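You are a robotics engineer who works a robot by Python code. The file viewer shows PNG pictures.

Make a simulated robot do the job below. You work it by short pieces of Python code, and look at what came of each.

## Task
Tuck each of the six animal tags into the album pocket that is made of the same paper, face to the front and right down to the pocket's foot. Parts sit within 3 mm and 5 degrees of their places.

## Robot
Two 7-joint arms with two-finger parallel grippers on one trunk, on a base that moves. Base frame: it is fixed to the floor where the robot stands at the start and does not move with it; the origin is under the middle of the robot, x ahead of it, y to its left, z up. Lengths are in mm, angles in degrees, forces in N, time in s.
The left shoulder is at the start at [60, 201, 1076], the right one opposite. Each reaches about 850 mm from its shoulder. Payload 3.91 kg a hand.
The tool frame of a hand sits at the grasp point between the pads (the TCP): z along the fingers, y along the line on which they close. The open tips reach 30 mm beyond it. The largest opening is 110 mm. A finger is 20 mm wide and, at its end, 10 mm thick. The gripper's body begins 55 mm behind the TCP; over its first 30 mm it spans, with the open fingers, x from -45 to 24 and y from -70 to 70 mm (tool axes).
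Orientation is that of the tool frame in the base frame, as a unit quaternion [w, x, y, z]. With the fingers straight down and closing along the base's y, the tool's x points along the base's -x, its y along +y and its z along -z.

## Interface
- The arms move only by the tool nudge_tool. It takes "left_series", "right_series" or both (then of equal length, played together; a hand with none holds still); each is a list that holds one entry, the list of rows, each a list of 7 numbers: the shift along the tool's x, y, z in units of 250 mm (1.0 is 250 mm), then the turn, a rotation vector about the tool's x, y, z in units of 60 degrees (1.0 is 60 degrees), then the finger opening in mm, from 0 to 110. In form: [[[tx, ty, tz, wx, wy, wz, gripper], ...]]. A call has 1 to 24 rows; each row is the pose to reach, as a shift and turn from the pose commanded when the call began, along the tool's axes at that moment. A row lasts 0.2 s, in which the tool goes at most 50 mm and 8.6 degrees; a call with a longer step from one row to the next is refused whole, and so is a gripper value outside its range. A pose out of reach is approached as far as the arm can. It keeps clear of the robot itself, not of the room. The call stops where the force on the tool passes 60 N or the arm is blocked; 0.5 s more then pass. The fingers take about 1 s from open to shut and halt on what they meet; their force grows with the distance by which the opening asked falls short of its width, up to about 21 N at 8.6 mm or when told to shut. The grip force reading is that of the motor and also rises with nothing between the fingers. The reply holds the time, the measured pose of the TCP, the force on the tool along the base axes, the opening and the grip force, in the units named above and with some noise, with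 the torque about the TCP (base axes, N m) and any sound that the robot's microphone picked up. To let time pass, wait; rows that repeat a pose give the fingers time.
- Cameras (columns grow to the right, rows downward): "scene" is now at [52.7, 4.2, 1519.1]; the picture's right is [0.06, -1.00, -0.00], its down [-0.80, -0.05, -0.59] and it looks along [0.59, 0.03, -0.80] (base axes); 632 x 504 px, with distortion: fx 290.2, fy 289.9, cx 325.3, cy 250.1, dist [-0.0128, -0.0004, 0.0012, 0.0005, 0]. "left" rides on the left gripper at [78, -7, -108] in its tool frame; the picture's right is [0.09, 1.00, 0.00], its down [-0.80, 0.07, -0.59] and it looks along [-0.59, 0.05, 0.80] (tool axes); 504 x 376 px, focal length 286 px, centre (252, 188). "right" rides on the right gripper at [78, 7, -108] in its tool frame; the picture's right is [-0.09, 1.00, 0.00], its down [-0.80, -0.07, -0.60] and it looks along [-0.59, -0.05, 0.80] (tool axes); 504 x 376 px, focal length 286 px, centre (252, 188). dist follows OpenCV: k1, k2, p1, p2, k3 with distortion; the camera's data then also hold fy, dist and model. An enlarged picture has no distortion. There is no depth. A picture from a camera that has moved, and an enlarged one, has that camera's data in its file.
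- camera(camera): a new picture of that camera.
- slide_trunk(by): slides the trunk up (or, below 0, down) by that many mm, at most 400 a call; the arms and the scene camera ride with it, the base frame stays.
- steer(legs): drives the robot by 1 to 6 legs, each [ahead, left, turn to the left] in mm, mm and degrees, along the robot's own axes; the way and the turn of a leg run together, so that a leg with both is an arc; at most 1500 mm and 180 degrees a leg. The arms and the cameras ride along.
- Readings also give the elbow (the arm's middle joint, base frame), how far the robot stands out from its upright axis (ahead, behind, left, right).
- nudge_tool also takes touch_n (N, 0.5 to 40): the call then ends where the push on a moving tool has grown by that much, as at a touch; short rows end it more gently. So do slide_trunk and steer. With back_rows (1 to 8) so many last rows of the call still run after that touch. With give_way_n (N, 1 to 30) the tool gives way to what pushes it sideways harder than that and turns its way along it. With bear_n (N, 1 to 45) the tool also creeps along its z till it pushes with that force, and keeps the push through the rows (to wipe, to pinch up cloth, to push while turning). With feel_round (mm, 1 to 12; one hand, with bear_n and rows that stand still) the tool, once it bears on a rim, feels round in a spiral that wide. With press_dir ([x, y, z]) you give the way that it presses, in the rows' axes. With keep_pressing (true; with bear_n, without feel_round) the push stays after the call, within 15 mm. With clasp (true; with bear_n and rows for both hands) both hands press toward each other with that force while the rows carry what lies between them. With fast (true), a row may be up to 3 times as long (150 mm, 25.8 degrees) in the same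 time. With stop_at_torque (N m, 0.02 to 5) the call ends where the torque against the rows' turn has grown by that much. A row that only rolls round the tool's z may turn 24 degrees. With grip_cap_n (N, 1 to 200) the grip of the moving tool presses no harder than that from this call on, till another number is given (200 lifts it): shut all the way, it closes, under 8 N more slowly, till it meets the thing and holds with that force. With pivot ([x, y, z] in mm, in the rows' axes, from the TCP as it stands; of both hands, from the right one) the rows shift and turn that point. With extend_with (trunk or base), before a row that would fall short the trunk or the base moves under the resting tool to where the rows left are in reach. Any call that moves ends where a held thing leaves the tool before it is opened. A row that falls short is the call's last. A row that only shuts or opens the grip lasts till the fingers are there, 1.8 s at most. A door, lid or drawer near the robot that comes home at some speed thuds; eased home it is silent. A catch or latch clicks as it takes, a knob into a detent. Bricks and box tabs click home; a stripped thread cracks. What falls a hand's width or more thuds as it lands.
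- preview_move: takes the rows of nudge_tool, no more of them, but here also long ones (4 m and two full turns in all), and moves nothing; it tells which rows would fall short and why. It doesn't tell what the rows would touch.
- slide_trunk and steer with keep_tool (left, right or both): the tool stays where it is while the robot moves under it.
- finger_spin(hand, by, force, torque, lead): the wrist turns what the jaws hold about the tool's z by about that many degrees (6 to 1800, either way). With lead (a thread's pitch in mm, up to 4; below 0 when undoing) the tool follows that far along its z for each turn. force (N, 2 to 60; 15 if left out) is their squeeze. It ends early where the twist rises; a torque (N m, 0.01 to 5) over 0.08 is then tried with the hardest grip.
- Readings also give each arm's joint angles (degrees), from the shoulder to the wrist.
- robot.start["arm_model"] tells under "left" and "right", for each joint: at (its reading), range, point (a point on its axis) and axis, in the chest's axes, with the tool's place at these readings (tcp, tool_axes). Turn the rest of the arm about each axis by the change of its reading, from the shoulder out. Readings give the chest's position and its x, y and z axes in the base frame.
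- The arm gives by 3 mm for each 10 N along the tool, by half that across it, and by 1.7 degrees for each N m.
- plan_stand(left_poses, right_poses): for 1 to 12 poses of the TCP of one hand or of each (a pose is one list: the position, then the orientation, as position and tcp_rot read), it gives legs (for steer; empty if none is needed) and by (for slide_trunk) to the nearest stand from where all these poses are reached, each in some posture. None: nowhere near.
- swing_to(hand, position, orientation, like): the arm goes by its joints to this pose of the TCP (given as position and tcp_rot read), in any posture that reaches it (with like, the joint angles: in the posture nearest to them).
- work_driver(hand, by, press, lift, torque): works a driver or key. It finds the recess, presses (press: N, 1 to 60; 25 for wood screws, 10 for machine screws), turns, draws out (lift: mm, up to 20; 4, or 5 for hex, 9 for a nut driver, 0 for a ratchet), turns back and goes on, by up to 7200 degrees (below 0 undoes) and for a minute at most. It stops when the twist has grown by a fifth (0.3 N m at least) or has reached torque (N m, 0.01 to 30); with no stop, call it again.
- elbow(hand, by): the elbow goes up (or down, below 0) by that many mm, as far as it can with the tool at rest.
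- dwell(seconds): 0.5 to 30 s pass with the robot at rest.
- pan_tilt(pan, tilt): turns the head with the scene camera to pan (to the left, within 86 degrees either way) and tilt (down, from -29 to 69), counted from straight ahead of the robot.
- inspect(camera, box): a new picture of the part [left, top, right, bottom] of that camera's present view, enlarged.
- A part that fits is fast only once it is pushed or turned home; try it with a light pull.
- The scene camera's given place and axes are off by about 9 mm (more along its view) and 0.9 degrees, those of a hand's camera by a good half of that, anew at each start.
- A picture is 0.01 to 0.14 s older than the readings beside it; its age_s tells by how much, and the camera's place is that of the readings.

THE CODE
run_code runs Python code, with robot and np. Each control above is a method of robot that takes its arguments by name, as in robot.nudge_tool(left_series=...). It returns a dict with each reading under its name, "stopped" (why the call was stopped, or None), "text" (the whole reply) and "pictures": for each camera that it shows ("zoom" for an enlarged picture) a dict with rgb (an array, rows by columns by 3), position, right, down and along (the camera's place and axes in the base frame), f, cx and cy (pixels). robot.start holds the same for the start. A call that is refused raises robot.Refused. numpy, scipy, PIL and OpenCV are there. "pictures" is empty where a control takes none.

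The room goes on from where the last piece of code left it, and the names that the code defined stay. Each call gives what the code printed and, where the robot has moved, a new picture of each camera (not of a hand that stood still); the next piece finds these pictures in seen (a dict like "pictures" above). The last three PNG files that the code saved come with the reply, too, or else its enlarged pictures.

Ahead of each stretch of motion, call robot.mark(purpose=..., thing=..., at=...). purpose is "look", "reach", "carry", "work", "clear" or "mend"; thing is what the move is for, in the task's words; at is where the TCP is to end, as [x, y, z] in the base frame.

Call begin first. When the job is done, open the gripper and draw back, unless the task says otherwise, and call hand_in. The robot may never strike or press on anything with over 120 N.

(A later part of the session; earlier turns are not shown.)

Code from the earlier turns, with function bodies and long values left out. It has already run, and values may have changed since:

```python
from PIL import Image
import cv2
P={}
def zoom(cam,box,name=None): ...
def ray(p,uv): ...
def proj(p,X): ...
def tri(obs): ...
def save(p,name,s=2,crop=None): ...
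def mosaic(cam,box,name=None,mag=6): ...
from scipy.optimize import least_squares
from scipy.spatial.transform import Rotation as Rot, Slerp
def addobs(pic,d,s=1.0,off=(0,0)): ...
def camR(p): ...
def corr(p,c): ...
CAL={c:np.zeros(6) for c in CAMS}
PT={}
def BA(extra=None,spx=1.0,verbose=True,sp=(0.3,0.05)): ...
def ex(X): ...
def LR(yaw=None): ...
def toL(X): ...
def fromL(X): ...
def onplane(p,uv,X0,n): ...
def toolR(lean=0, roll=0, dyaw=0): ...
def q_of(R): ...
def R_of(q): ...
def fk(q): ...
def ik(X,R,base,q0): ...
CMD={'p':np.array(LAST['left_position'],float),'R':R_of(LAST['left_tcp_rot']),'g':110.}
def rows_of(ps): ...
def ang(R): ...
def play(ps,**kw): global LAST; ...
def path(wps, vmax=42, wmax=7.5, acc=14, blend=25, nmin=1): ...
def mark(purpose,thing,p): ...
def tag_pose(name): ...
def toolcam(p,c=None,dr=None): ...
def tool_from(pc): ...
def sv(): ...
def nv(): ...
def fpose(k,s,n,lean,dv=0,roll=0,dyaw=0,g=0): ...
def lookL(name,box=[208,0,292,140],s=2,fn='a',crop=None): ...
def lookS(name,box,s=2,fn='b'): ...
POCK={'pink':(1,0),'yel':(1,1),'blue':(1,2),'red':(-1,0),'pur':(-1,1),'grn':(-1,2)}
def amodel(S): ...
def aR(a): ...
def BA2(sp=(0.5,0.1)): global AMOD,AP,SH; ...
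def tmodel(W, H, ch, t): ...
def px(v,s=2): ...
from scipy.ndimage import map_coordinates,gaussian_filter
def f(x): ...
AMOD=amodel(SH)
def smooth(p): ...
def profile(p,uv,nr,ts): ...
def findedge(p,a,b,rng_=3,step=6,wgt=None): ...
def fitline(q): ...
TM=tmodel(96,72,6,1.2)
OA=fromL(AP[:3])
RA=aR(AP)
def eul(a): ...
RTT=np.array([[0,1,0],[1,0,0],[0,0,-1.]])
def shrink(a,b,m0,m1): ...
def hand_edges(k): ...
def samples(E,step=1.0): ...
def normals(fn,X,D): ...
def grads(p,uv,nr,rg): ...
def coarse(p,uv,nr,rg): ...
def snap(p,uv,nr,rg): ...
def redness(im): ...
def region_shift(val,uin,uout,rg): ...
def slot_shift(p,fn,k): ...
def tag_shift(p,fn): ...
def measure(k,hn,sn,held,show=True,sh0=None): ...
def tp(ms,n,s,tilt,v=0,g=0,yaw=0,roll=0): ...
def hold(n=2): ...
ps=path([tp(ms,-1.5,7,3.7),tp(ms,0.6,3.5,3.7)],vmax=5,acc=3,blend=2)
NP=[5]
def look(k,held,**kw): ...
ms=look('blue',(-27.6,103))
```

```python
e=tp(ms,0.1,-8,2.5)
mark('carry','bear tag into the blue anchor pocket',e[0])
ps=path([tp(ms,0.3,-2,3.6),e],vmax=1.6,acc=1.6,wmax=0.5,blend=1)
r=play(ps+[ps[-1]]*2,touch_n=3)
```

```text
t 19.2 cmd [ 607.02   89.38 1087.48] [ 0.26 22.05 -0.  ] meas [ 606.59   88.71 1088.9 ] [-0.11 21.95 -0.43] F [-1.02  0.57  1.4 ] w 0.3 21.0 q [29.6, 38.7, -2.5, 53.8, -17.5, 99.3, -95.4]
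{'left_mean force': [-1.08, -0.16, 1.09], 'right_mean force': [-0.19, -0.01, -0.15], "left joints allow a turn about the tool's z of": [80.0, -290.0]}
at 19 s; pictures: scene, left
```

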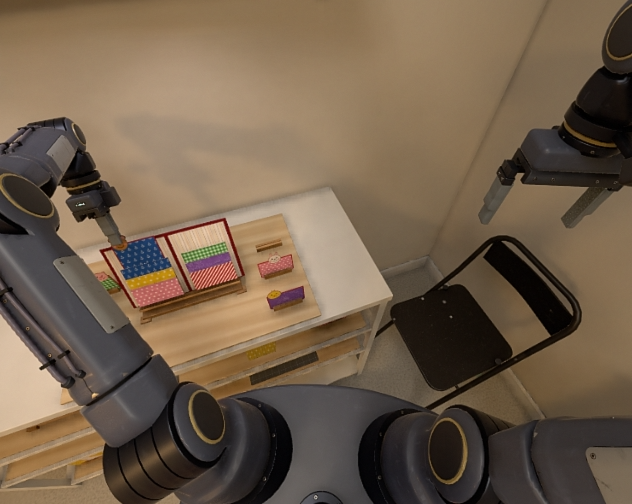

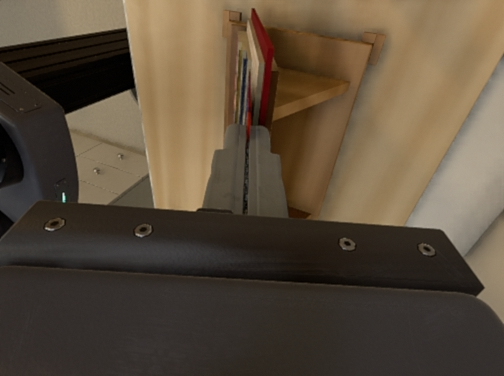

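```python
ms=look('blue',(-27.6,103))
```

```text
shift [-11  -4] shift [-6  0] n pts [347, 44, 75] rms [0.46, 0.71, 0.17] tool corr [ 1.68 -0.39  0.27  0.05  0.23 -0.04] tag in tool [-27.53  -0.14 103.43] [0.53 0.   0.22]
FOOT vs mouth wall (n,v,s) [-0.06 -0.99 -8.  ] tilt,yaw,roll [-2.33 -0.09 -0.21] L [ 0.01 41.01 -8.15] R [ -0.13 -42.99  -7.85]
true minus commanded foot (n,v,s) [ 0.63 -3.35  1.43]
at 19 s; pictures: a.png
```

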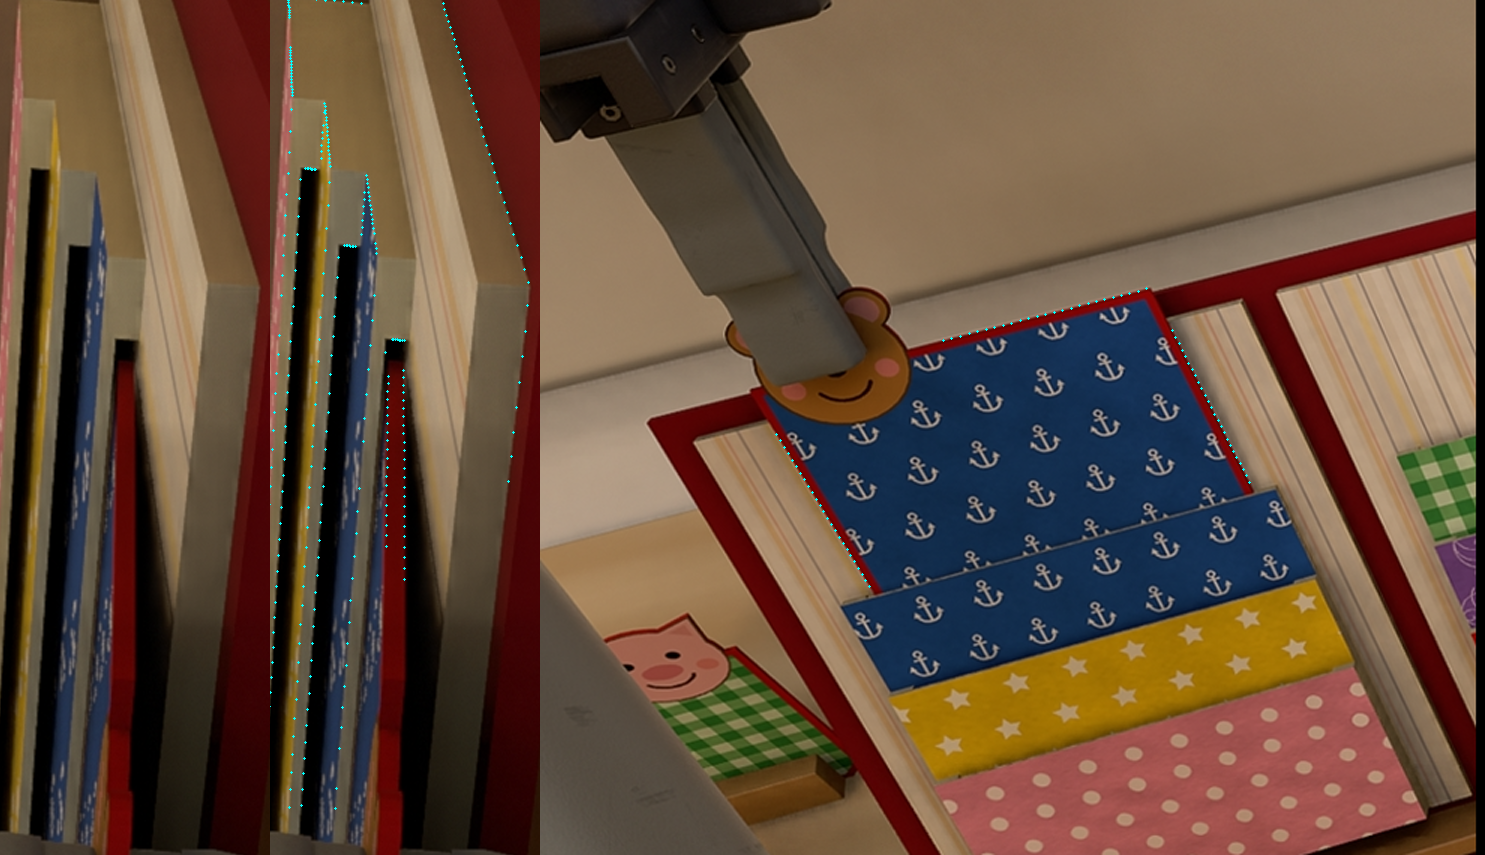

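```python
up=CMD['p']-CMD['R'][:,2]*25
mark('clear','bear tag',up)
ps=[(CMD['p'],CMD['R'],10)]*4
CMD['g']=10
ps+=path([(up,CMD['R'],16)],acc=8)
r=play(ps)
def album(name=None,s=1.6):
    m=mosaic('scene',[95,210,250,315],name);save(m,'b',s);return m
m=album('Sa1')
```

```text
t 21.7 cmd [ 616.41   89.43 1110.65] [ 0.26 22.05 -0.  ] meas [ 616.96   88.39 1112.1 ] [-0.11 22.11 -0.42] F [ 0.1  -0.62  0.7 ] w 15.4 0.1 q [28.9, 40.0, -2.5, 47.1, -17.7, 104.7, -96.3]
{"left joints allow a turn about the tool's z of": [80.0, -290.0]}
at 22 s; pictures: scene, left, b.png
```

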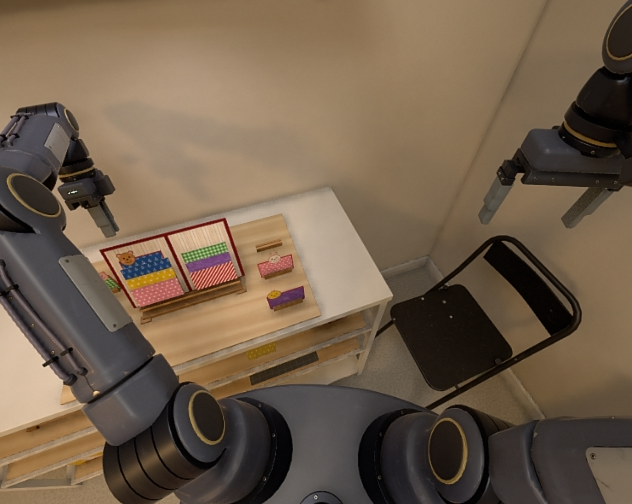

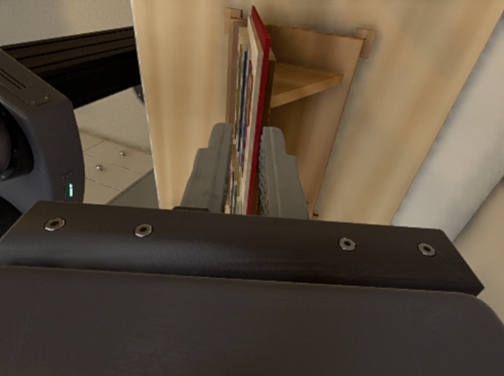

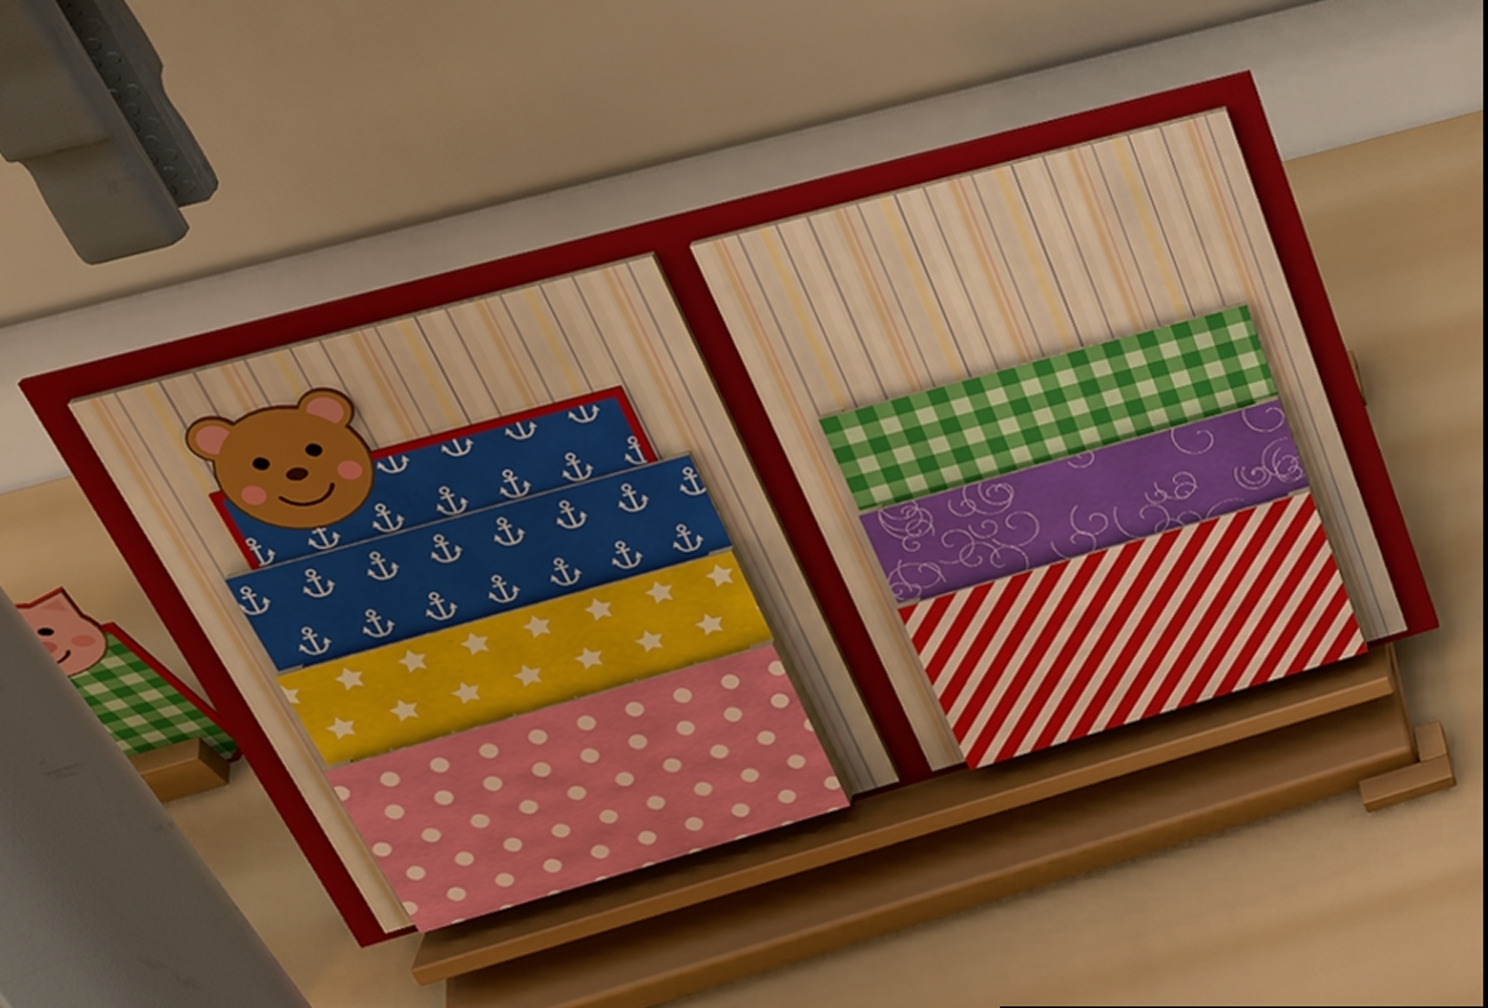

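```python
def inalbum(name,uv,n,s=1.6):
    return RA.T@(onplane(corr(P[name],CAL['scene']),px(uv,s),OA+RA[:,0]*n,RA[:,0])-OA)
print(inalbum('Sa1',(209,494),-1.2),inalbum('Sa1',(622,386),0),inalbum('Sa1',(226,579),-3),inalbum('Sa1',(690,454),-3))
for t in('bear','pig','cat','frog','rab','chick'):print(t,[toL(PT[t+e]) for e in('TL','TR','EL','ER')])
g=np.array([616.5,196.5,972])
ps=path([(fromL(g+[0,0,120]),toolR(dyaw=.2),24),(fromL(g+[0,0,40]),toolR(dyaw=.2),24),(fromL(g),toolR(dyaw=.2),20)],blend=[50,10],acc=10)
for p,R,_ in ps:print(toL(p+R[:,2]*30),end=' ')
mark('reach','pig tag (green check paper)',fromL(g))
r=play(ps)
```

```text
[ -1.2  120.15 132.37] [  0.    24.25 131.84] [ -3.   125.78 110.2 ] [ -3.    15.76 110.32]
bear [array([ 620.76, -198.63,  941.78]), array([ 620.71, -294.58,  941.82]), array([ 619.94, -212.53,  946.39]), array([ 619.58, -224.75,  946.79])]
pig [array([618.32, 271.61, 941.87]), array([618.59, 175.87, 941.65]), array([679.52, 246.46, 878.72]), array([616.95, 188.89, 947.59])]
cat [array([514.59, 271.45, 942.23]), array([515.21, 175.36, 942.04]), array([511.54, 199.5 , 950.07]), array([513.78, 189.17, 947.39])]
frog [array([409.7 , 271.38, 942.13]), array([410.05, 175.46, 942.13]), array([409.19, 232.24, 957.28]), array([409.32, 215.1 , 956.7 ])]
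rab [array([ 515.79, -198.59,  941.97]), array([ 515.89, -294.8 ,  941.9 ]), array([ 514.7 , -240.79,  946.92]), array([ 515.12, -252.75,  946.31])]
chick [array([ 409.37, -199.17,  942.33]), array([ 409.44, -294.96,  941.96]), array([ 408.37, -213.03,  946.81]), array([ 408.33, -225.02,  946.9 ])]
[ 605.66   94.48 1081.76] [ 607.05  108.11 1078.89] [ 609.37  130.25 1074.38] [ 612.64  160.91 1068.44] [ 615.57  187.92 1053.4 ] [ 616.5   196.5  1020.55] [616.5  196.5  986.18] [616.5  196.5  961.64] [616.5  196.5  946.91] [616.5 196.5 942. ] t 24.1 cmd [616.5 196.5 972. ] [0.2 0.  0. ] meas [616.15 196.34 971.2 ] [-0.03  0.27 -0.38] F [-0.17  0.84 -0.5 ] w 19.9 0.1 q [45.8, 37.7, -1.9, 68.6, -14.0, 59.9, -107.7]
{"left joints allow a turn about the tool's z of": [70.0, -320.0]}
at 24 s; pictures: scene, left
```

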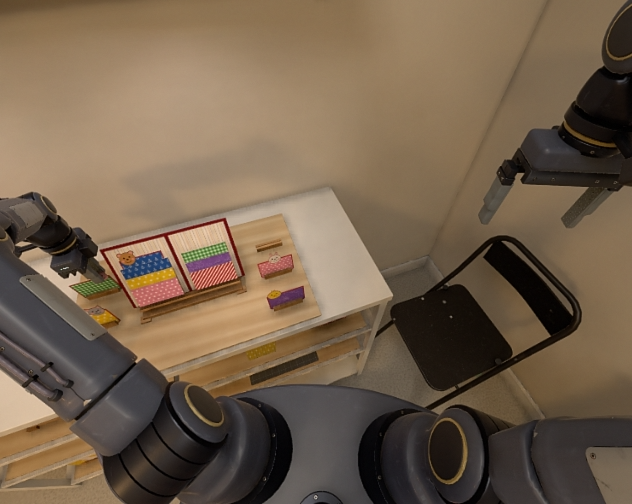

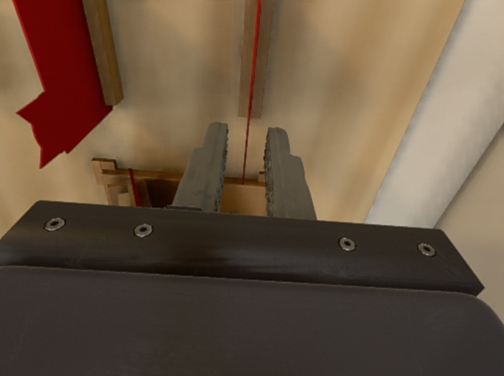

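```python
def grasplook():
    NP[0]+=1;hn='L%d'%NP[0];m=mosaic('left',[208,0,292,200],hn);tag_pose(hn);tc=toolcam(m)
    im=smooth(m);red=(redness(im)>.62)&(im[...,0]>45)
    out=[]
    for y in range(30,1180,50):
        xs=np.where(red[y,150:370])[0]+150
        if len(xs)>3:
            X=onplane(tc,(xs.max()+.5,y),[0,0,31],np.array([0,0,1.]));out.append((round(float(X[0])),round(float(X[1]-.6),1)))
    print('top edge middle (x,y) in tool',out);save(m,'a',0.9)
grasplook()
```

```text
top edge middle (x,y) in tool [(65, 0.2), (62, 0.2), (59, 0.2), (56, 0.2), (52, 0.2), (49, 0.2), (45, 0.2), (41, 0.2), (38, 0.2), (34, 0.1), (30, 0.2), (25, 0.2), (21, 0.1), (16, 0.1), (12, 0.1), (7, 0.0), (2, 0.0), (-4, 0.1), (-9, 0.0), (-15, 0.0), (-21, 0.1), (-27, 0.1)]
at 24 s; pictures: a.png
```

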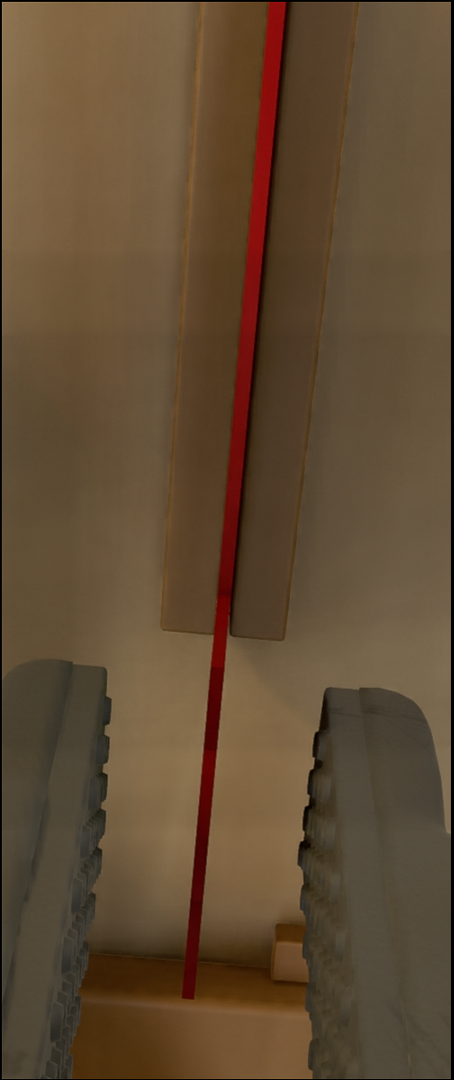

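```python
BIAS=np.array([0.6,-2.5,0.8])
def apose(k,held,n,s,tilt,v=0,g=0):
    ref=(AMOD[k+'TLb']+AMOD[k+'TRb'])/2;R=toolR(24.7-tilt,0.15,0.25)
    return OA+RA@(ref+[n,v,s]-BIAS)-R@[held[0],.6,held[1]],R,g
def pinch(du=0):
    p=CMD['p']+fromL([du,0,0]);return play([(p,CMD['R'],w) for w in(10,4,0,0)])
def carry(k,held,tilt,side,thing,mid):
    p=CMD['p'];hov=apose(k,held,-4.5,10,tilt)
    wps=[(p+[0,0,45],CMD['R'],0)]+mid+[apose(k,held,-20,15,tilt,v=side*25),hov]
    ps=path(wps,blend=[22]+[45]*len(mid)+[20],acc=10)
    for q,R,_ in ps:print((RA.T@(q+R@[held[0],0,held[1]]-OA)).round(0),round(float((q+R@[held[0],0,held[1]])[2])),end='; ')
    pv=robot.preview_move(left_series=[rows_of(ps)])['text'];print(pv);assert 'every row' in pv
    mark('carry',thing,hov[0]);return play(ps)
r=pinch(0.7)
held=(28.5,102.5)
r=carry('grn',held,3.7,1,'pig tag to the green check pocket',[(fromL([590,192,1122]),toolR(15),0)])
```

```text
t 25.7 cmd [617.2 196.5 972. ] [0.2 0.  0. ] meas [616.25 196.32 971.3 ] [ 0.06 -0.32 -0.03] F [ 1.2   0.52 -0.1 ] w 0.4 21.5 q [45.7, 37.3, -2.0, 69.4, -14.2, 58.8, -107.6]
{'left_mean force': [0.75, 0.32, 0.09], 'right_mean force': [-0.02, -0.3, 0.02], "left joints allow a turn about the tool's z of": [70.0, -320.0]}
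[ 93. 237.  16.] 875; [ 87. 237.  30.] 890; [ 75. 236.  50.] 913; [ 49. 235.  74.] 946; [ 15. 233. 100.] 984; [ -9. 221. 119.] 1012; [-19. 193. 127.] 1023; [-19. 154. 126.] 1023; [-19. 116. 126.] 1022; [-20.  77. 125.] 1022; [-20.  39. 125.] 1022; [-21.   0. 125.] 1022; [-21. -32. 124.] 1021; [-15. -53. 122.] 1017; [ -8. -65. 120.] 1012; [ -6. -69. 119.] 1011; every row is in reach
t 30.0 cmd [ 608.47 -108.82 1106.15] [ 0.25 21.    0.15] meas [ 607.9 -109.3 1106.6] [ 0.1  20.94 -0.14] F [ 0.56  0.32 -0.2 ] w 0.4 21.0 q [10.7, 41.9, 2.0, 56.2, -14.8, 99.1, -72.0]
{"left joints allow a turn about the tool's z of": [110.0, -270.0]}
at 30 s; pictures: scene, left
```

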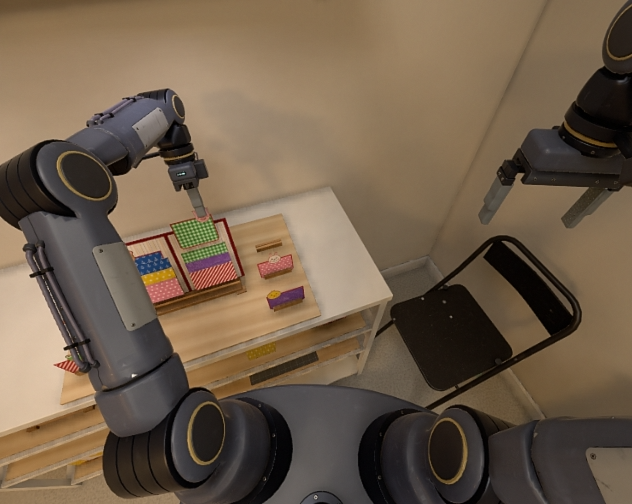

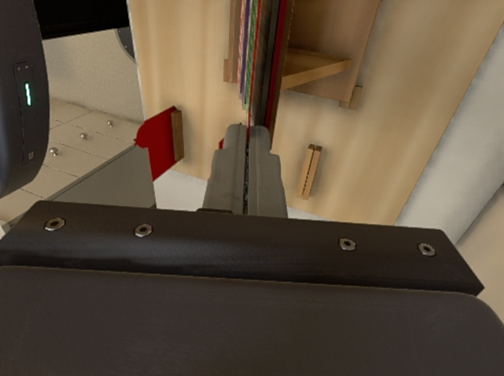

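```python
def hand_edges_R(k):
    sg,i=POCK[k];ks=[q for q in POCK if POCK[q][0]==sg];M=AMOD;E=[]
    for j,q in enumerate(ks[:i+1]):
        E+=[(M[q+'SL'],M[q+'SR']),(M[q+'SR'],M[q+'SRb']),(M[q+'SR'],M[q+'SRb']),(M[q+'TL'],M[q+'TR'])]
    return E
def slot_shift(p,fn,k,e='L'):
    sg,i=POCK[k];ks=[q for q in POCK if POCK[q][0]==sg][:i+1];w=1 if e=='L' else -1
    I=np.array([AMOD[q+'S'+e]+[a,-b*w,0] for q in ks for a in(.2,.5,.9) for b in(.2,.6,1.2,2,3)])
    O=np.array([AMOD[q+'S'+e]+d for q in ks for d in [[a,b*w,0] for a in(-.8,-.3,.3,.9,1.4) for b in(.2,.8,2)]+[[a,-b*w,0] for a in(-.2,-.7) for b in(.3,1,2,3,4)]])
    return region_shift(-np.minimum(smooth(p).min(-1),55),fn(I),fn(O),36)
def measure(k,hn,sn,held,show=True,sh0=None):
    ph=P[hn];tc=toolcam(ph);psn=corr(P[sn],CAL['scene']);end='L' if held[0]<10 else 'R'
    p0,R0=tool_from(corr(ph,CAL['left']));p0=RA.T@(p0-OA);R0=RA.T@R0;f0=np.array([held[0],.6,held[1]])
    def tool(x):
        R=Rot.from_rotvec(np.radians(x[3:6])).as_matrix()@R0;return p0+R0@f0+x[:3]-R@f0,R
    def tagT(x): return f0+x[6:9],RTT@eul(x[9:12])
    def fa(x):
        p,R=tool(x);return lambda X:proj(tc,(X-p)@R)
    def ft(x):
        o,Rt=tagT(x);return lambda X:proj(tc,o+X@Rt.T)
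    def fs(x):
        p,R=tool(x);o,Rt=tagT(x);return lambda X:proj(psn,OA+(p+(o+X@Rt.T)@R.T)@RA.T)
    T=TM;hv=-held[0];lip=AMOD[k+'TL'][2]
    Es=[(T['TL']-[0,0,12],T['CL']),(T['TRb']-[0,0,12],T['CRb']),(T['FL'],T['FR']),(T['CL'],T['FL'])]
    if hv>-15:Es.append((np.array([0,hv-24,72.]),T['TRb']))
    if hv<15:Es.append((T['TLb'],np.array([0,hv+28,72.])))
    Et=[(T['TLb']-[0,0,15],T['CLb']),(T['CL'],T['CLb']),(T['CL'],T['CLb']),(T['CL']+[0,0,45],T['CL'])] if end=='L' else [(T['TLb'],np.array([0,hv+22,72.])),(T['FL'],T['FR'])]
    sets=[(ph,fa,*samples(hand_edges(k) if end=='L' else hand_edges_R(k),1.5)),(ph,ft,*samples(Et,2)),(P[sn],fs,*samples(Es,2))]
    x=np.zeros(12)
    for it in range(4):
        data=[]
        hull=cv2.convexHull(ft(x)(np.array(list(T.values())+[[0,hv+15,92],[-1.2,hv+15,92]])).astype(np.float32))
        for j,(p,fn,X,D) in enumerate(sets):
            uv,nr=normals(fn(x),X,D);H,W=p['rgb'].shape[:2]
            if it==0 and j<2:
                sh=(slot_shift(p,fn(x),k,end) if sh0 is None else np.array(sh0)) if j==0 else (tag_shift(p,fn(x)) if end=='L' else np.zeros(2));uv=uv+sh;print('shift',sh,end=' ')
            ok=(uv[:,0]>8)&(uv[:,1]>8)&(uv[:,0]<W-8)&(uv[:,1]<H-8)
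            if j<2:ok&=uv[:,1]<proj(tc,[10,0,30])[1]-25
            if j==0:ok&=np.array([cv2.pointPolygonTest(hull,(float(a),float(b)),True)<-4 for a,b in uv])
            else:
                pp,R=tool(x);o,Rt=tagT(x);ok&=(pp+(o+X@Rt.T)@R.T)[:,2]>lip+(2 if j==2 else 0)
            X,uv,nr=X[ok],uv[ok],nr[ok]
            if it==0 and j==2:uv=uv+coarse(p,uv,nr,12)
            q,ok=snap(p,uv,nr,3 if it<2 else 2);data.append((fn,X[ok],q[ok],nr[ok]))
        def res(x):
            o,Rt=tagT(x)
            e=np.concatenate([((fn(x)(X)-q)*nr).sum(1) for fn,X,q,nr in data]);e=e/np.sqrt(np.sqrt(1+(e/.7)**2))
            return np.concatenate([e/1.5,x[:6]/[3,3,1,.2,.3,.4],x[6:]/[3,3,3,3,.05,2],[((o+Rt@[0,hv,78])[1]-.6)/.1]])
        x=least_squares(res,x).x
    p,R=tool(x);o,Rt=tagT(x);F=p+R@o;RF=R@Rt;ref=(AMOD[k+'TLb']+AMOD[k+'TRb'])/2
    out=dict(F=F,RF=RF,p=p,R=R,o=o,Rt=Rt,ref=ref,k=k,cmd=dict(CMD))
    print('n pts',[len(d[1]) for d in data],'rms',[round(float(np.std(((fn(x)(X)-q)*nr).sum(1))),2) for fn,X,q,nr in data],'tool corr',x[:6],'tag in tool',o,x[9:])
    print('FOOT vs mouth wall (n,v,s)',F-ref,'tilt,yaw,roll',Rot.from_matrix(RF).as_euler('YZX',degrees=True),'L',F+RF@T['FLb']-ref,'R',F+RF@T['FRb']-ref)
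    print('true minus commanded foot (n,v,s)',F-RA.T@(CMD['p']+CMD['R']@o-OA))
    if show:
        a=cv2.resize(ph['rgb'],None,fx=1.5,fy=1.5,interpolation=cv2.INTER_CUBIC);a0=a.copy();b=cv2.resize(P[sn]['rgb'],None,fx=1.5,fy=1.5,interpolation=cv2.INTER_CUBIC)
        for (fn,X,q,nr),im in zip(data,(a,a,b)):
            for u in (fn(x)(X)+.5)*1.5-.5:cv2.circle(im,(int(round(u[0])),int(round(u[1]))),1,(0,255,255),-1)
        y0=int(np.clip((fa(x)(AMOD[k+'T'+end])[1]-(170 if end=='L' else 540))*1.5,0,a.shape[0]-b.shape[0]))
        Image.fromarray(np.concatenate([a0[y0:y0+b.shape[0],250:520],a[y0:y0+b.shape[0],250:520],b[:,100:-100]],1)).save('a.png')
    return out
ms=look('grn',held)
```

```text
shift [ -1 -12] shift [0. 0.] n pts [217, 53, 128] rms [0.52, 0.86, 0.25] tool corr [ 0.51 -1.68  0.31  0.02  0.29  0.03] tag in tool [ 29.94   0.71 101.34] [-0.01 -0.03  0.1 ]
FOOT vs mouth wall (n,v,s) [-4.11  1.1  11.05] tilt,yaw,roll [-3.93 -0.1  -0.24] L [-4.02 43.1  10.88] R [ -4.19 -40.9   11.22]
true minus commanded foot (n,v,s) [ 0.98 -2.84  0.69]
at 30 s; pictures: a.png
```

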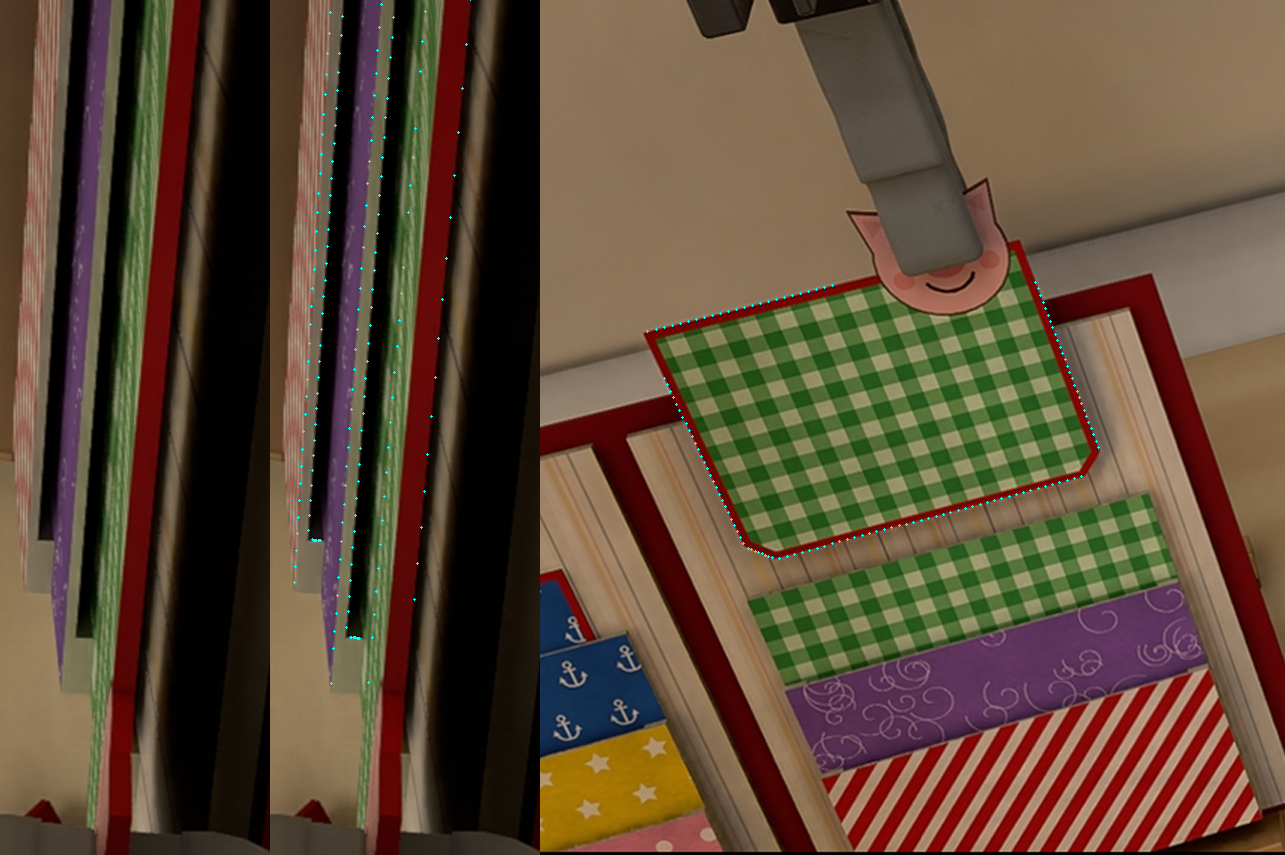

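```python
e=tp(ms,0.5,-7.5,2.7)
mark('carry','pig tag into the green check pocket',e[0])
ps=path([tp(ms,0.8,4,3.8),tp(ms,0.8,-2,3.8),e],vmax=2,acc=2,wmax=0.6,blend=1.5)
r=play(ps+[ps[-1]]*2,touch_n=3.5)
```

```text
t 32.9 cmd [ 606.74 -110.33 1086.48] [ 0.36 22.23  0.43] meas [ 607.09 -110.59 1087.1 ] [ 0.09 22.24  0.12] F [0.5  0.63 0.1 ] w 0.4 20.6 q [11.2, 43.3, 1.9, 57.6, -14.8, 97.6, -71.7]
{'left_mean force': [-0.01, 0.12, -0.08], 'right_mean force': [-0.12, -0.22, -0.21], "left joints allow a turn about the tool's z of": [110.0, -270.0]}
at 33 s; pictures: scene, left
```

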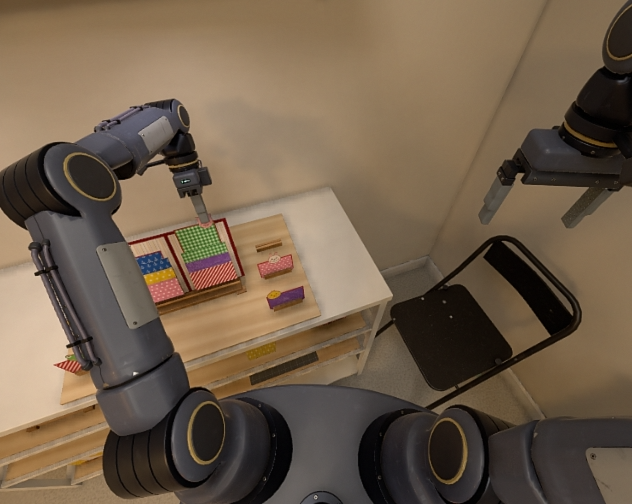

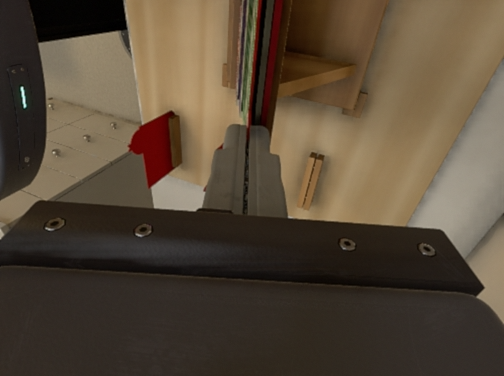

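```python
held=(29.9,101.3);ms=look('grn',held)
```

```text
shift [-6 -2] shift [0. 0.] n pts [278, 22, 75] rms [0.66, 0.38, 0.19] tool corr [ 1.23 -0.13 -0.16  0.04  0.24 -0.02] tag in tool [ 29.89   1.53 101.82] [-0.65 -0.02  0.25]
FOOT vs mouth wall (n,v,s) [ 0.6   0.7  -7.13] tilt,yaw,roll [-3.47  0.09  0.29] L [ 0.52 42.7  -6.93] R [  0.68 -41.3   -7.34]
true minus commanded foot (n,v,s) [ 0.22 -2.1   1.49]
at 33 s; pictures: a.png
```

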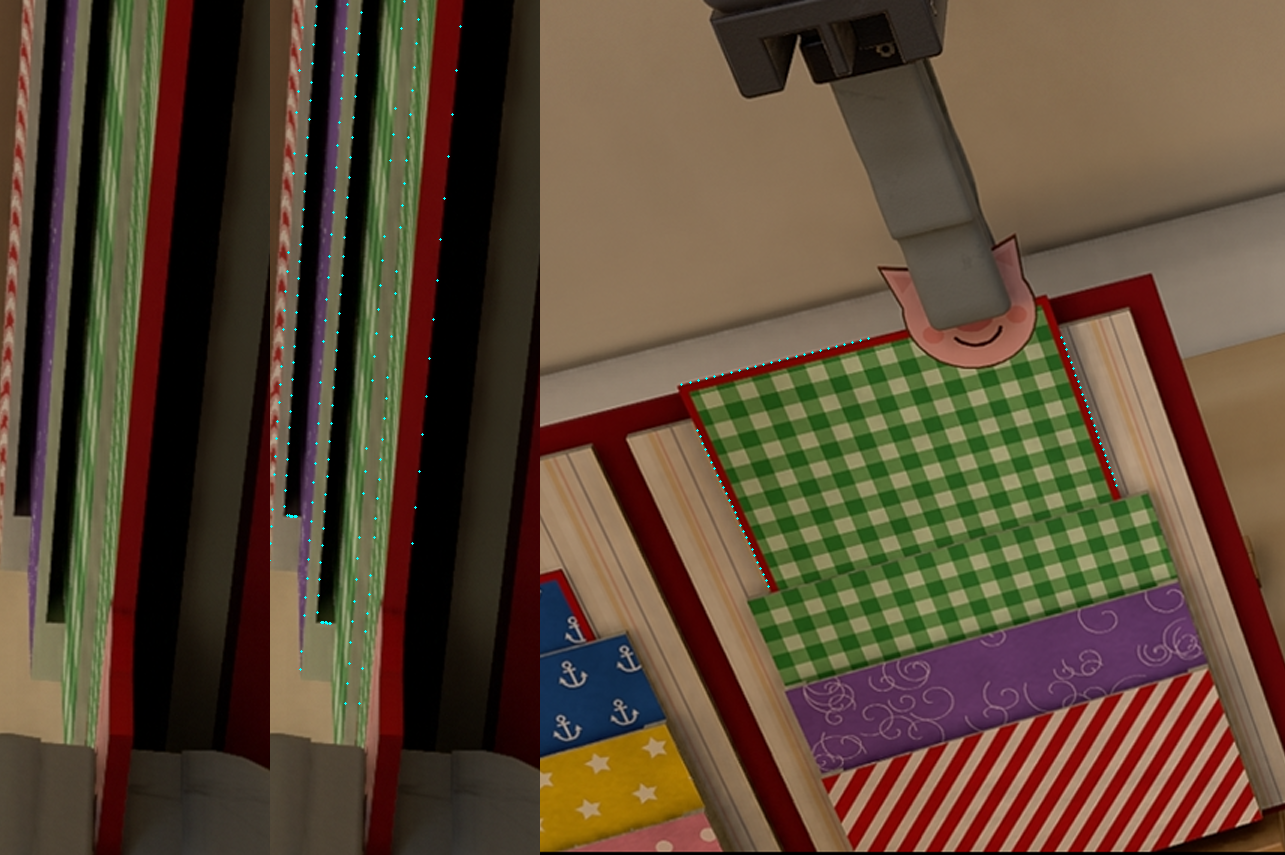

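```python
up=CMD['p']-CMD['R'][:,2]*20
mark('clear','pig tag',up)
r=play([(CMD['p'],CMD['R'],10)]*4)
m=mosaic('scene',[160,210,255,300],'Sa2');save(m,'b',1.6)
```

```text
t 34.5 cmd [ 606.74 -110.33 1086.48] [ 0.36 22.23  0.43] meas [ 607.28 -110.62 1087.4 ] [ 0.28 22.31  0.25] F [1.31 0.6  1.  ] w 10.2 0.1 q [11.2, 43.3, 1.9, 57.4, -14.8, 97.7, -71.8]
{'left_mean force': [0.07, 0.32, -0.04], 'right_mean force': [-0.19, -0.12, -0.08], "left joints allow a turn about the tool's z of": [110.0, -270.0]}
at 35 s; pictures: scene, left, b.png
```

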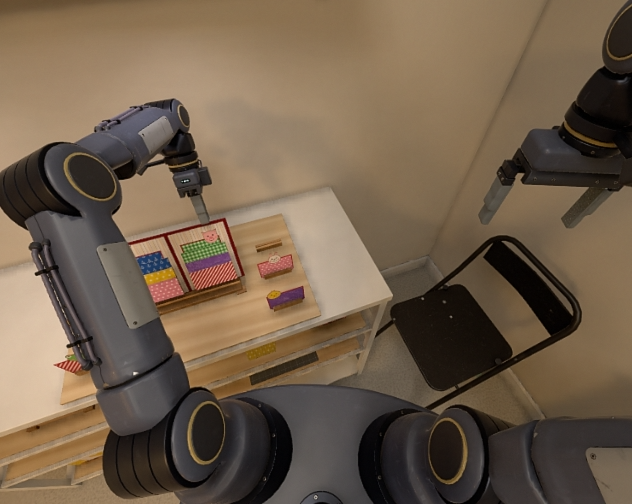

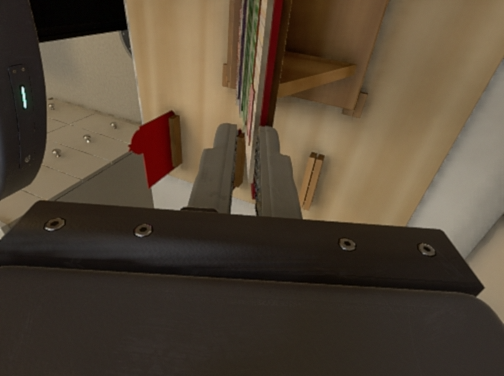

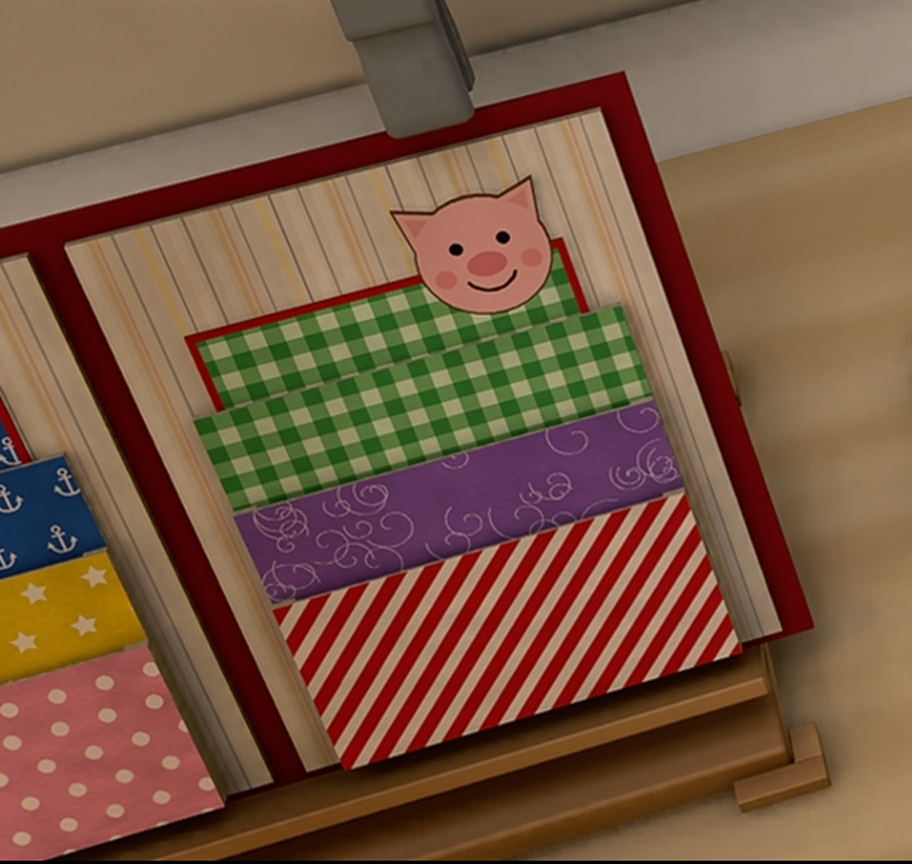

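```python
print(inalbum('Sa2',(184,338),-1.2),inalbum('Sa2',(563,237),0),inalbum('Sa2',(193,421),-3),inalbum('Sa2',(621,307),-3))
def reach(g,thing,first):
    g=np.array(g,float);R=toolR(0,.15,.2)
    ps=path(first+[(fromL(g+[0,0,85]),R,22),(fromL(g),R,20)],blend=[15]*len(first)+[45],acc=11)
    for p,Rr,_ in ps:print(toL(p+Rr[:,2]*30).round(0),end=' ')
    pv=robot.preview_move(left_series=[rows_of(ps)])['text'];print(pv);assert 'every row' in pv
    mark('reach',thing,fromL(g));return play(ps)
r=reach([408.8,-216,979.3],'chick tag (purple swirl paper)',[(CMD['p']+RA@[-14,-2,16],CMD['R'],10)])
```

```text
[ -1.2  -21.89 132.23] [  -0.   -117.98  132.17] [ -3.   -16.09 110.17] [  -3.   -126.19  109.88]
[ 594. -111. 1065.] [ 587. -114. 1075.] [ 566. -125. 1073.] [ 536. -143. 1065.] [ 504. -161. 1057.] [ 472. -180. 1049.] [ 440. -198. 1041.] [ 417. -211. 1024.] [ 409. -216.  996.] [ 409. -216.  970.] [ 409. -216.  954.] [ 409. -216.  949.] every row is in reach
t 37.3 cmd [ 408.8 -216.   979.3] [0.2  0.   0.15] meas [ 407.67 -216.56  980.8 ] [0.29 0.15 0.17] F [-0.45  0.98  0.3 ] w 20.2 0.0 q [-10.5, 29.1, 1.6, 119.4, -32.1, 40.6, -27.8]
{"left joints allow a turn about the tool's z of": [170.0, -290.0]}
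at 37 s; pictures: scene, left
```

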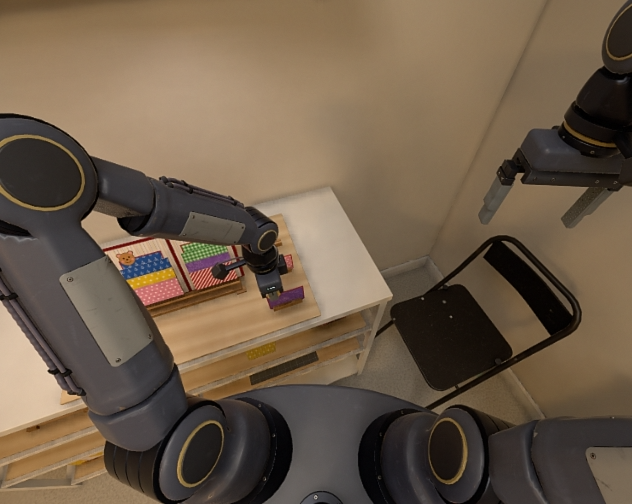

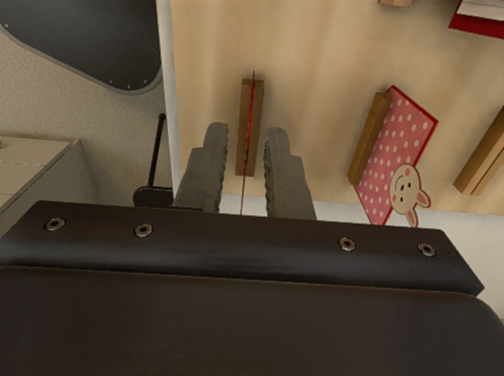

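```python
grasplook()
m=mosaic('scene',[245,255,330,325]);save(m,'b',1.3)
```

```text
top edge middle (x,y) in tool [(38, 0.2), (34, 0.5), (30, 0.7), (25, 0.8), (21, 0.8), (16, 0.9), (12, 0.9), (7, 1.0), (2, 0.9), (-4, 0.9), (-9, 0.9), (-15, 0.8), (-21, 0.7), (-27, 0.6), (-34, 0.5)]
at 37 s; pictures: a.png, b.png
```

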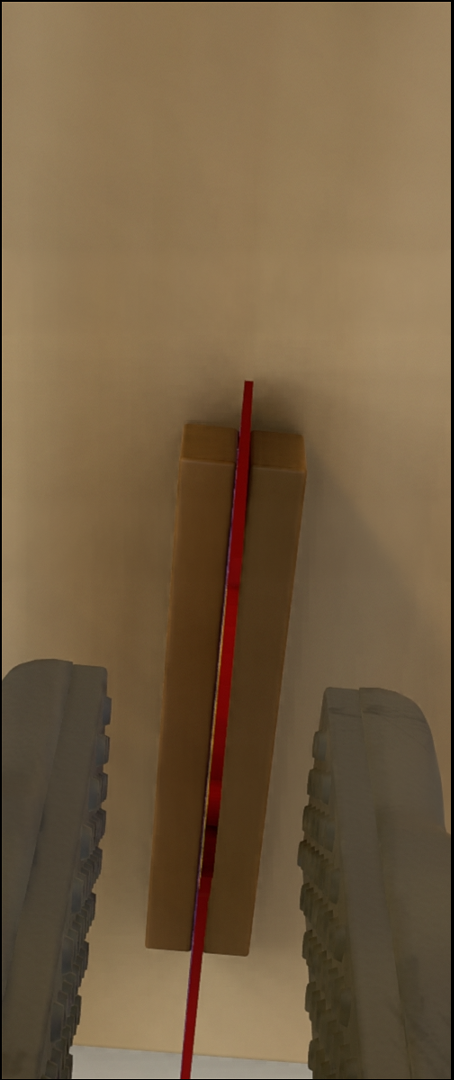

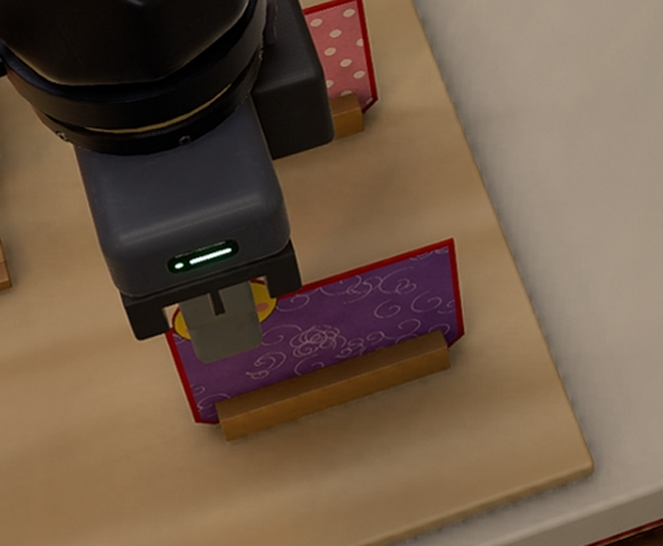

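```python
r=pinch(0.8)
held=(-29,111)
r=carry('pur',held,7.5,-1,'chick tag to the purple swirl pocket',[(fromL([445,-165,1085]),toolR(6),0)])
```

```text
t 38.9 cmd [ 409.6 -216.   979.3] [0.2  0.   0.15] meas [ 407.78 -217.18  981.  ] [0.13 0.   0.  ] F [-0.34 -0.25  1.8 ] w 0.4 21.3 q [-10.5, 29.0, 1.5, 119.4, -32.3, 40.5, -27.7]
{'left_mean force': [0.36, 0.02, 1.13], 'right_mean force': [0.02, -0.2, -0.02], "left joints allow a turn about the tool's z of": [170.0, -290.0]}
[ -94. -233.  -73.] 874; [-101. -233.  -59.] 890; [-109. -229.  -37.] 913; [-113. -212.  -10.] 939; [-111. -188.   18.] 964; [ -97. -165.   41.] 978; [ -74. -142.   58.] 984; [ -51. -120.   76.] 990; [ -32. -101.   90.] 995; [-19. -84.  94.] 993; [-11. -73.  92.] 988; [ -9. -69.  91.] 986; every row is in reach
t 41.9 cmd [ 589.65  -51.35 1092.56] [ 0.25 17.2   0.15] meas [ 589.48  -52.04 1093.  ] [ 0.07 17.22 -0.03] F [-0.62  1.21 -0.3 ] w 0.4 21.3 q [15.1, 33.9, -0.4, 68.7, -16.0, 89.6, -77.0]
{"left joints allow a turn about the tool's z of": [100.0, -300.0]}
at 42 s; pictures: scene, left
```

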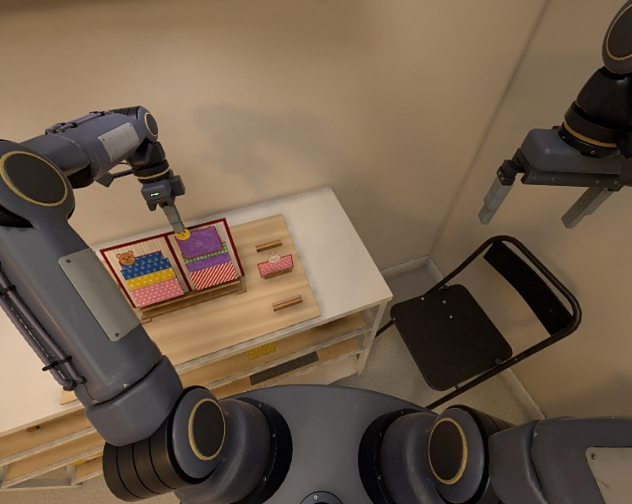

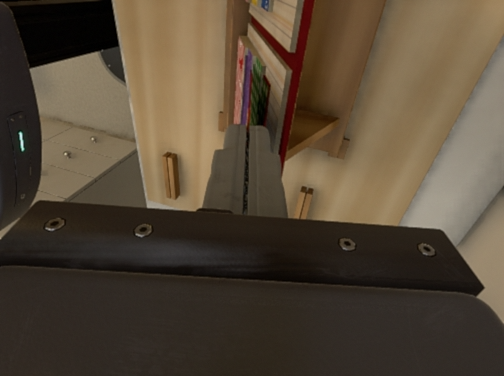

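```python
ms=look('pur',held)
```

```text
shift [-13  -7] shift [ 3 -4] n pts [246, 59, 127] rms [0.58, 0.52, 0.26] tool corr [ 2.29 -1.12 -1.28  0.03  0.24 -0.03] tag in tool [-28.36   1.01 110.81] [-0.31 -0.    0.05]
FOOT vs mouth wall (n,v,s) [-4.27  1.1  10.71] tilt,yaw,roll [-7.97 -0.04 -0.  ] L [-4.24 43.1  10.71] R [ -4.29 -40.9   10.71]
true minus commanded foot (n,v,s) [ 0.46 -2.04  1.26]
at 42 s; pictures: a.png
```

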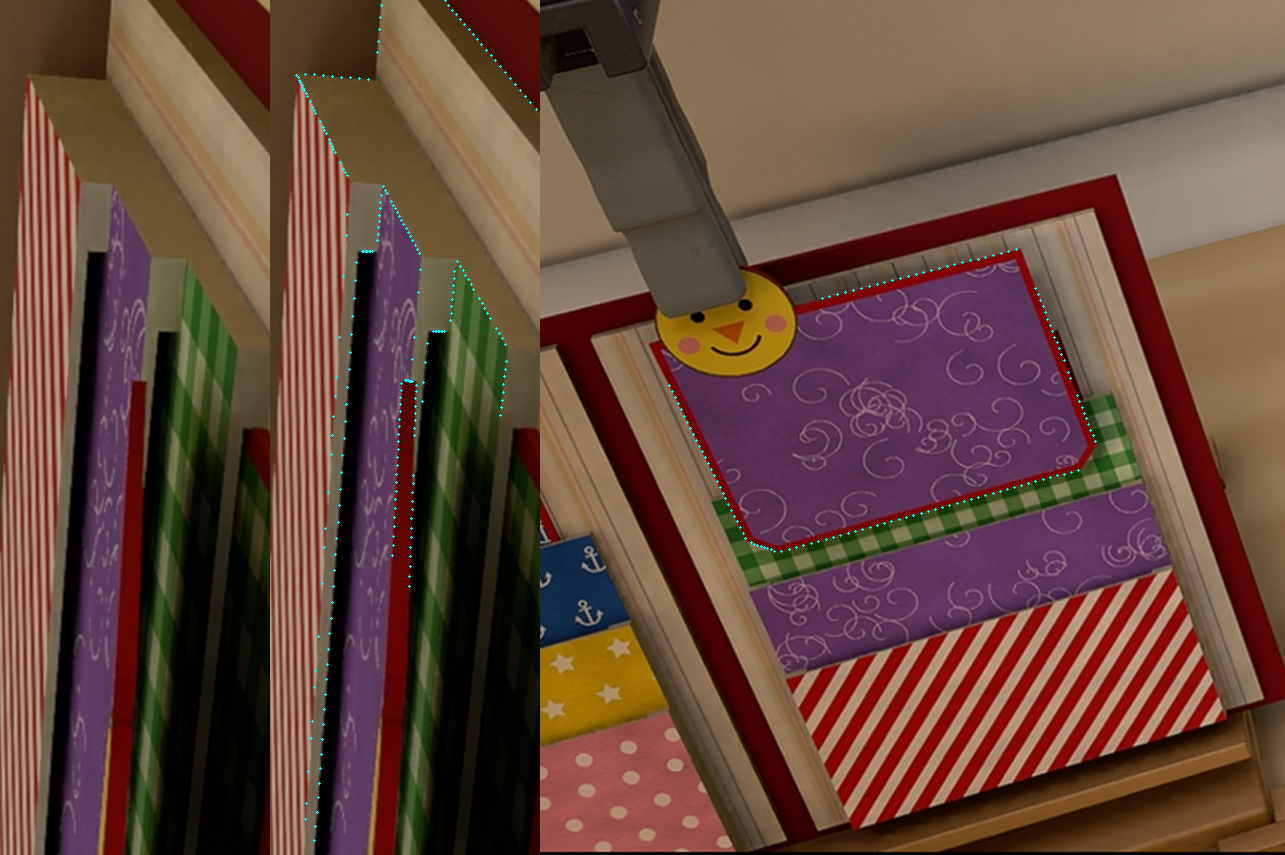

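```python
def slidein(ms,thing,t0=7.8,t1=7.5,depth=4.6):
    e=tp(ms,0.6,-depth,t1)
    mark('carry',thing,e[0])
    ps=path([tp(ms,0.9,4,t0),tp(ms,0.9,-1.5,t0),e],vmax=2,acc=1.5,wmax=0.6,blend=1.5)
    return play(ps+[ps[-1]]*2,touch_n=3.5)
r=slidein(ms,'chick tag into the purple swirl pocket')
```

```text
t 45.2 cmd [ 588.37  -52.45 1076.38] [ 0.29 17.67  0.17] meas [ 587.56  -52.65 1075.2 ] [-0.   17.55 -0.01] F [-0.84 -0.17  0.9 ] w 0.4 20.7 q [15.6, 34.9, -0.5, 70.4, -16.0, 87.2, -76.8]
{'left_mean force': [-0.63, 0.11, -0.04], 'right_mean force': [-0.21, 0.15, 0.13], "left joints allow a turn about the tool's z of": [110.0, -300.0]}
at 45 s; pictures: scene, left
```

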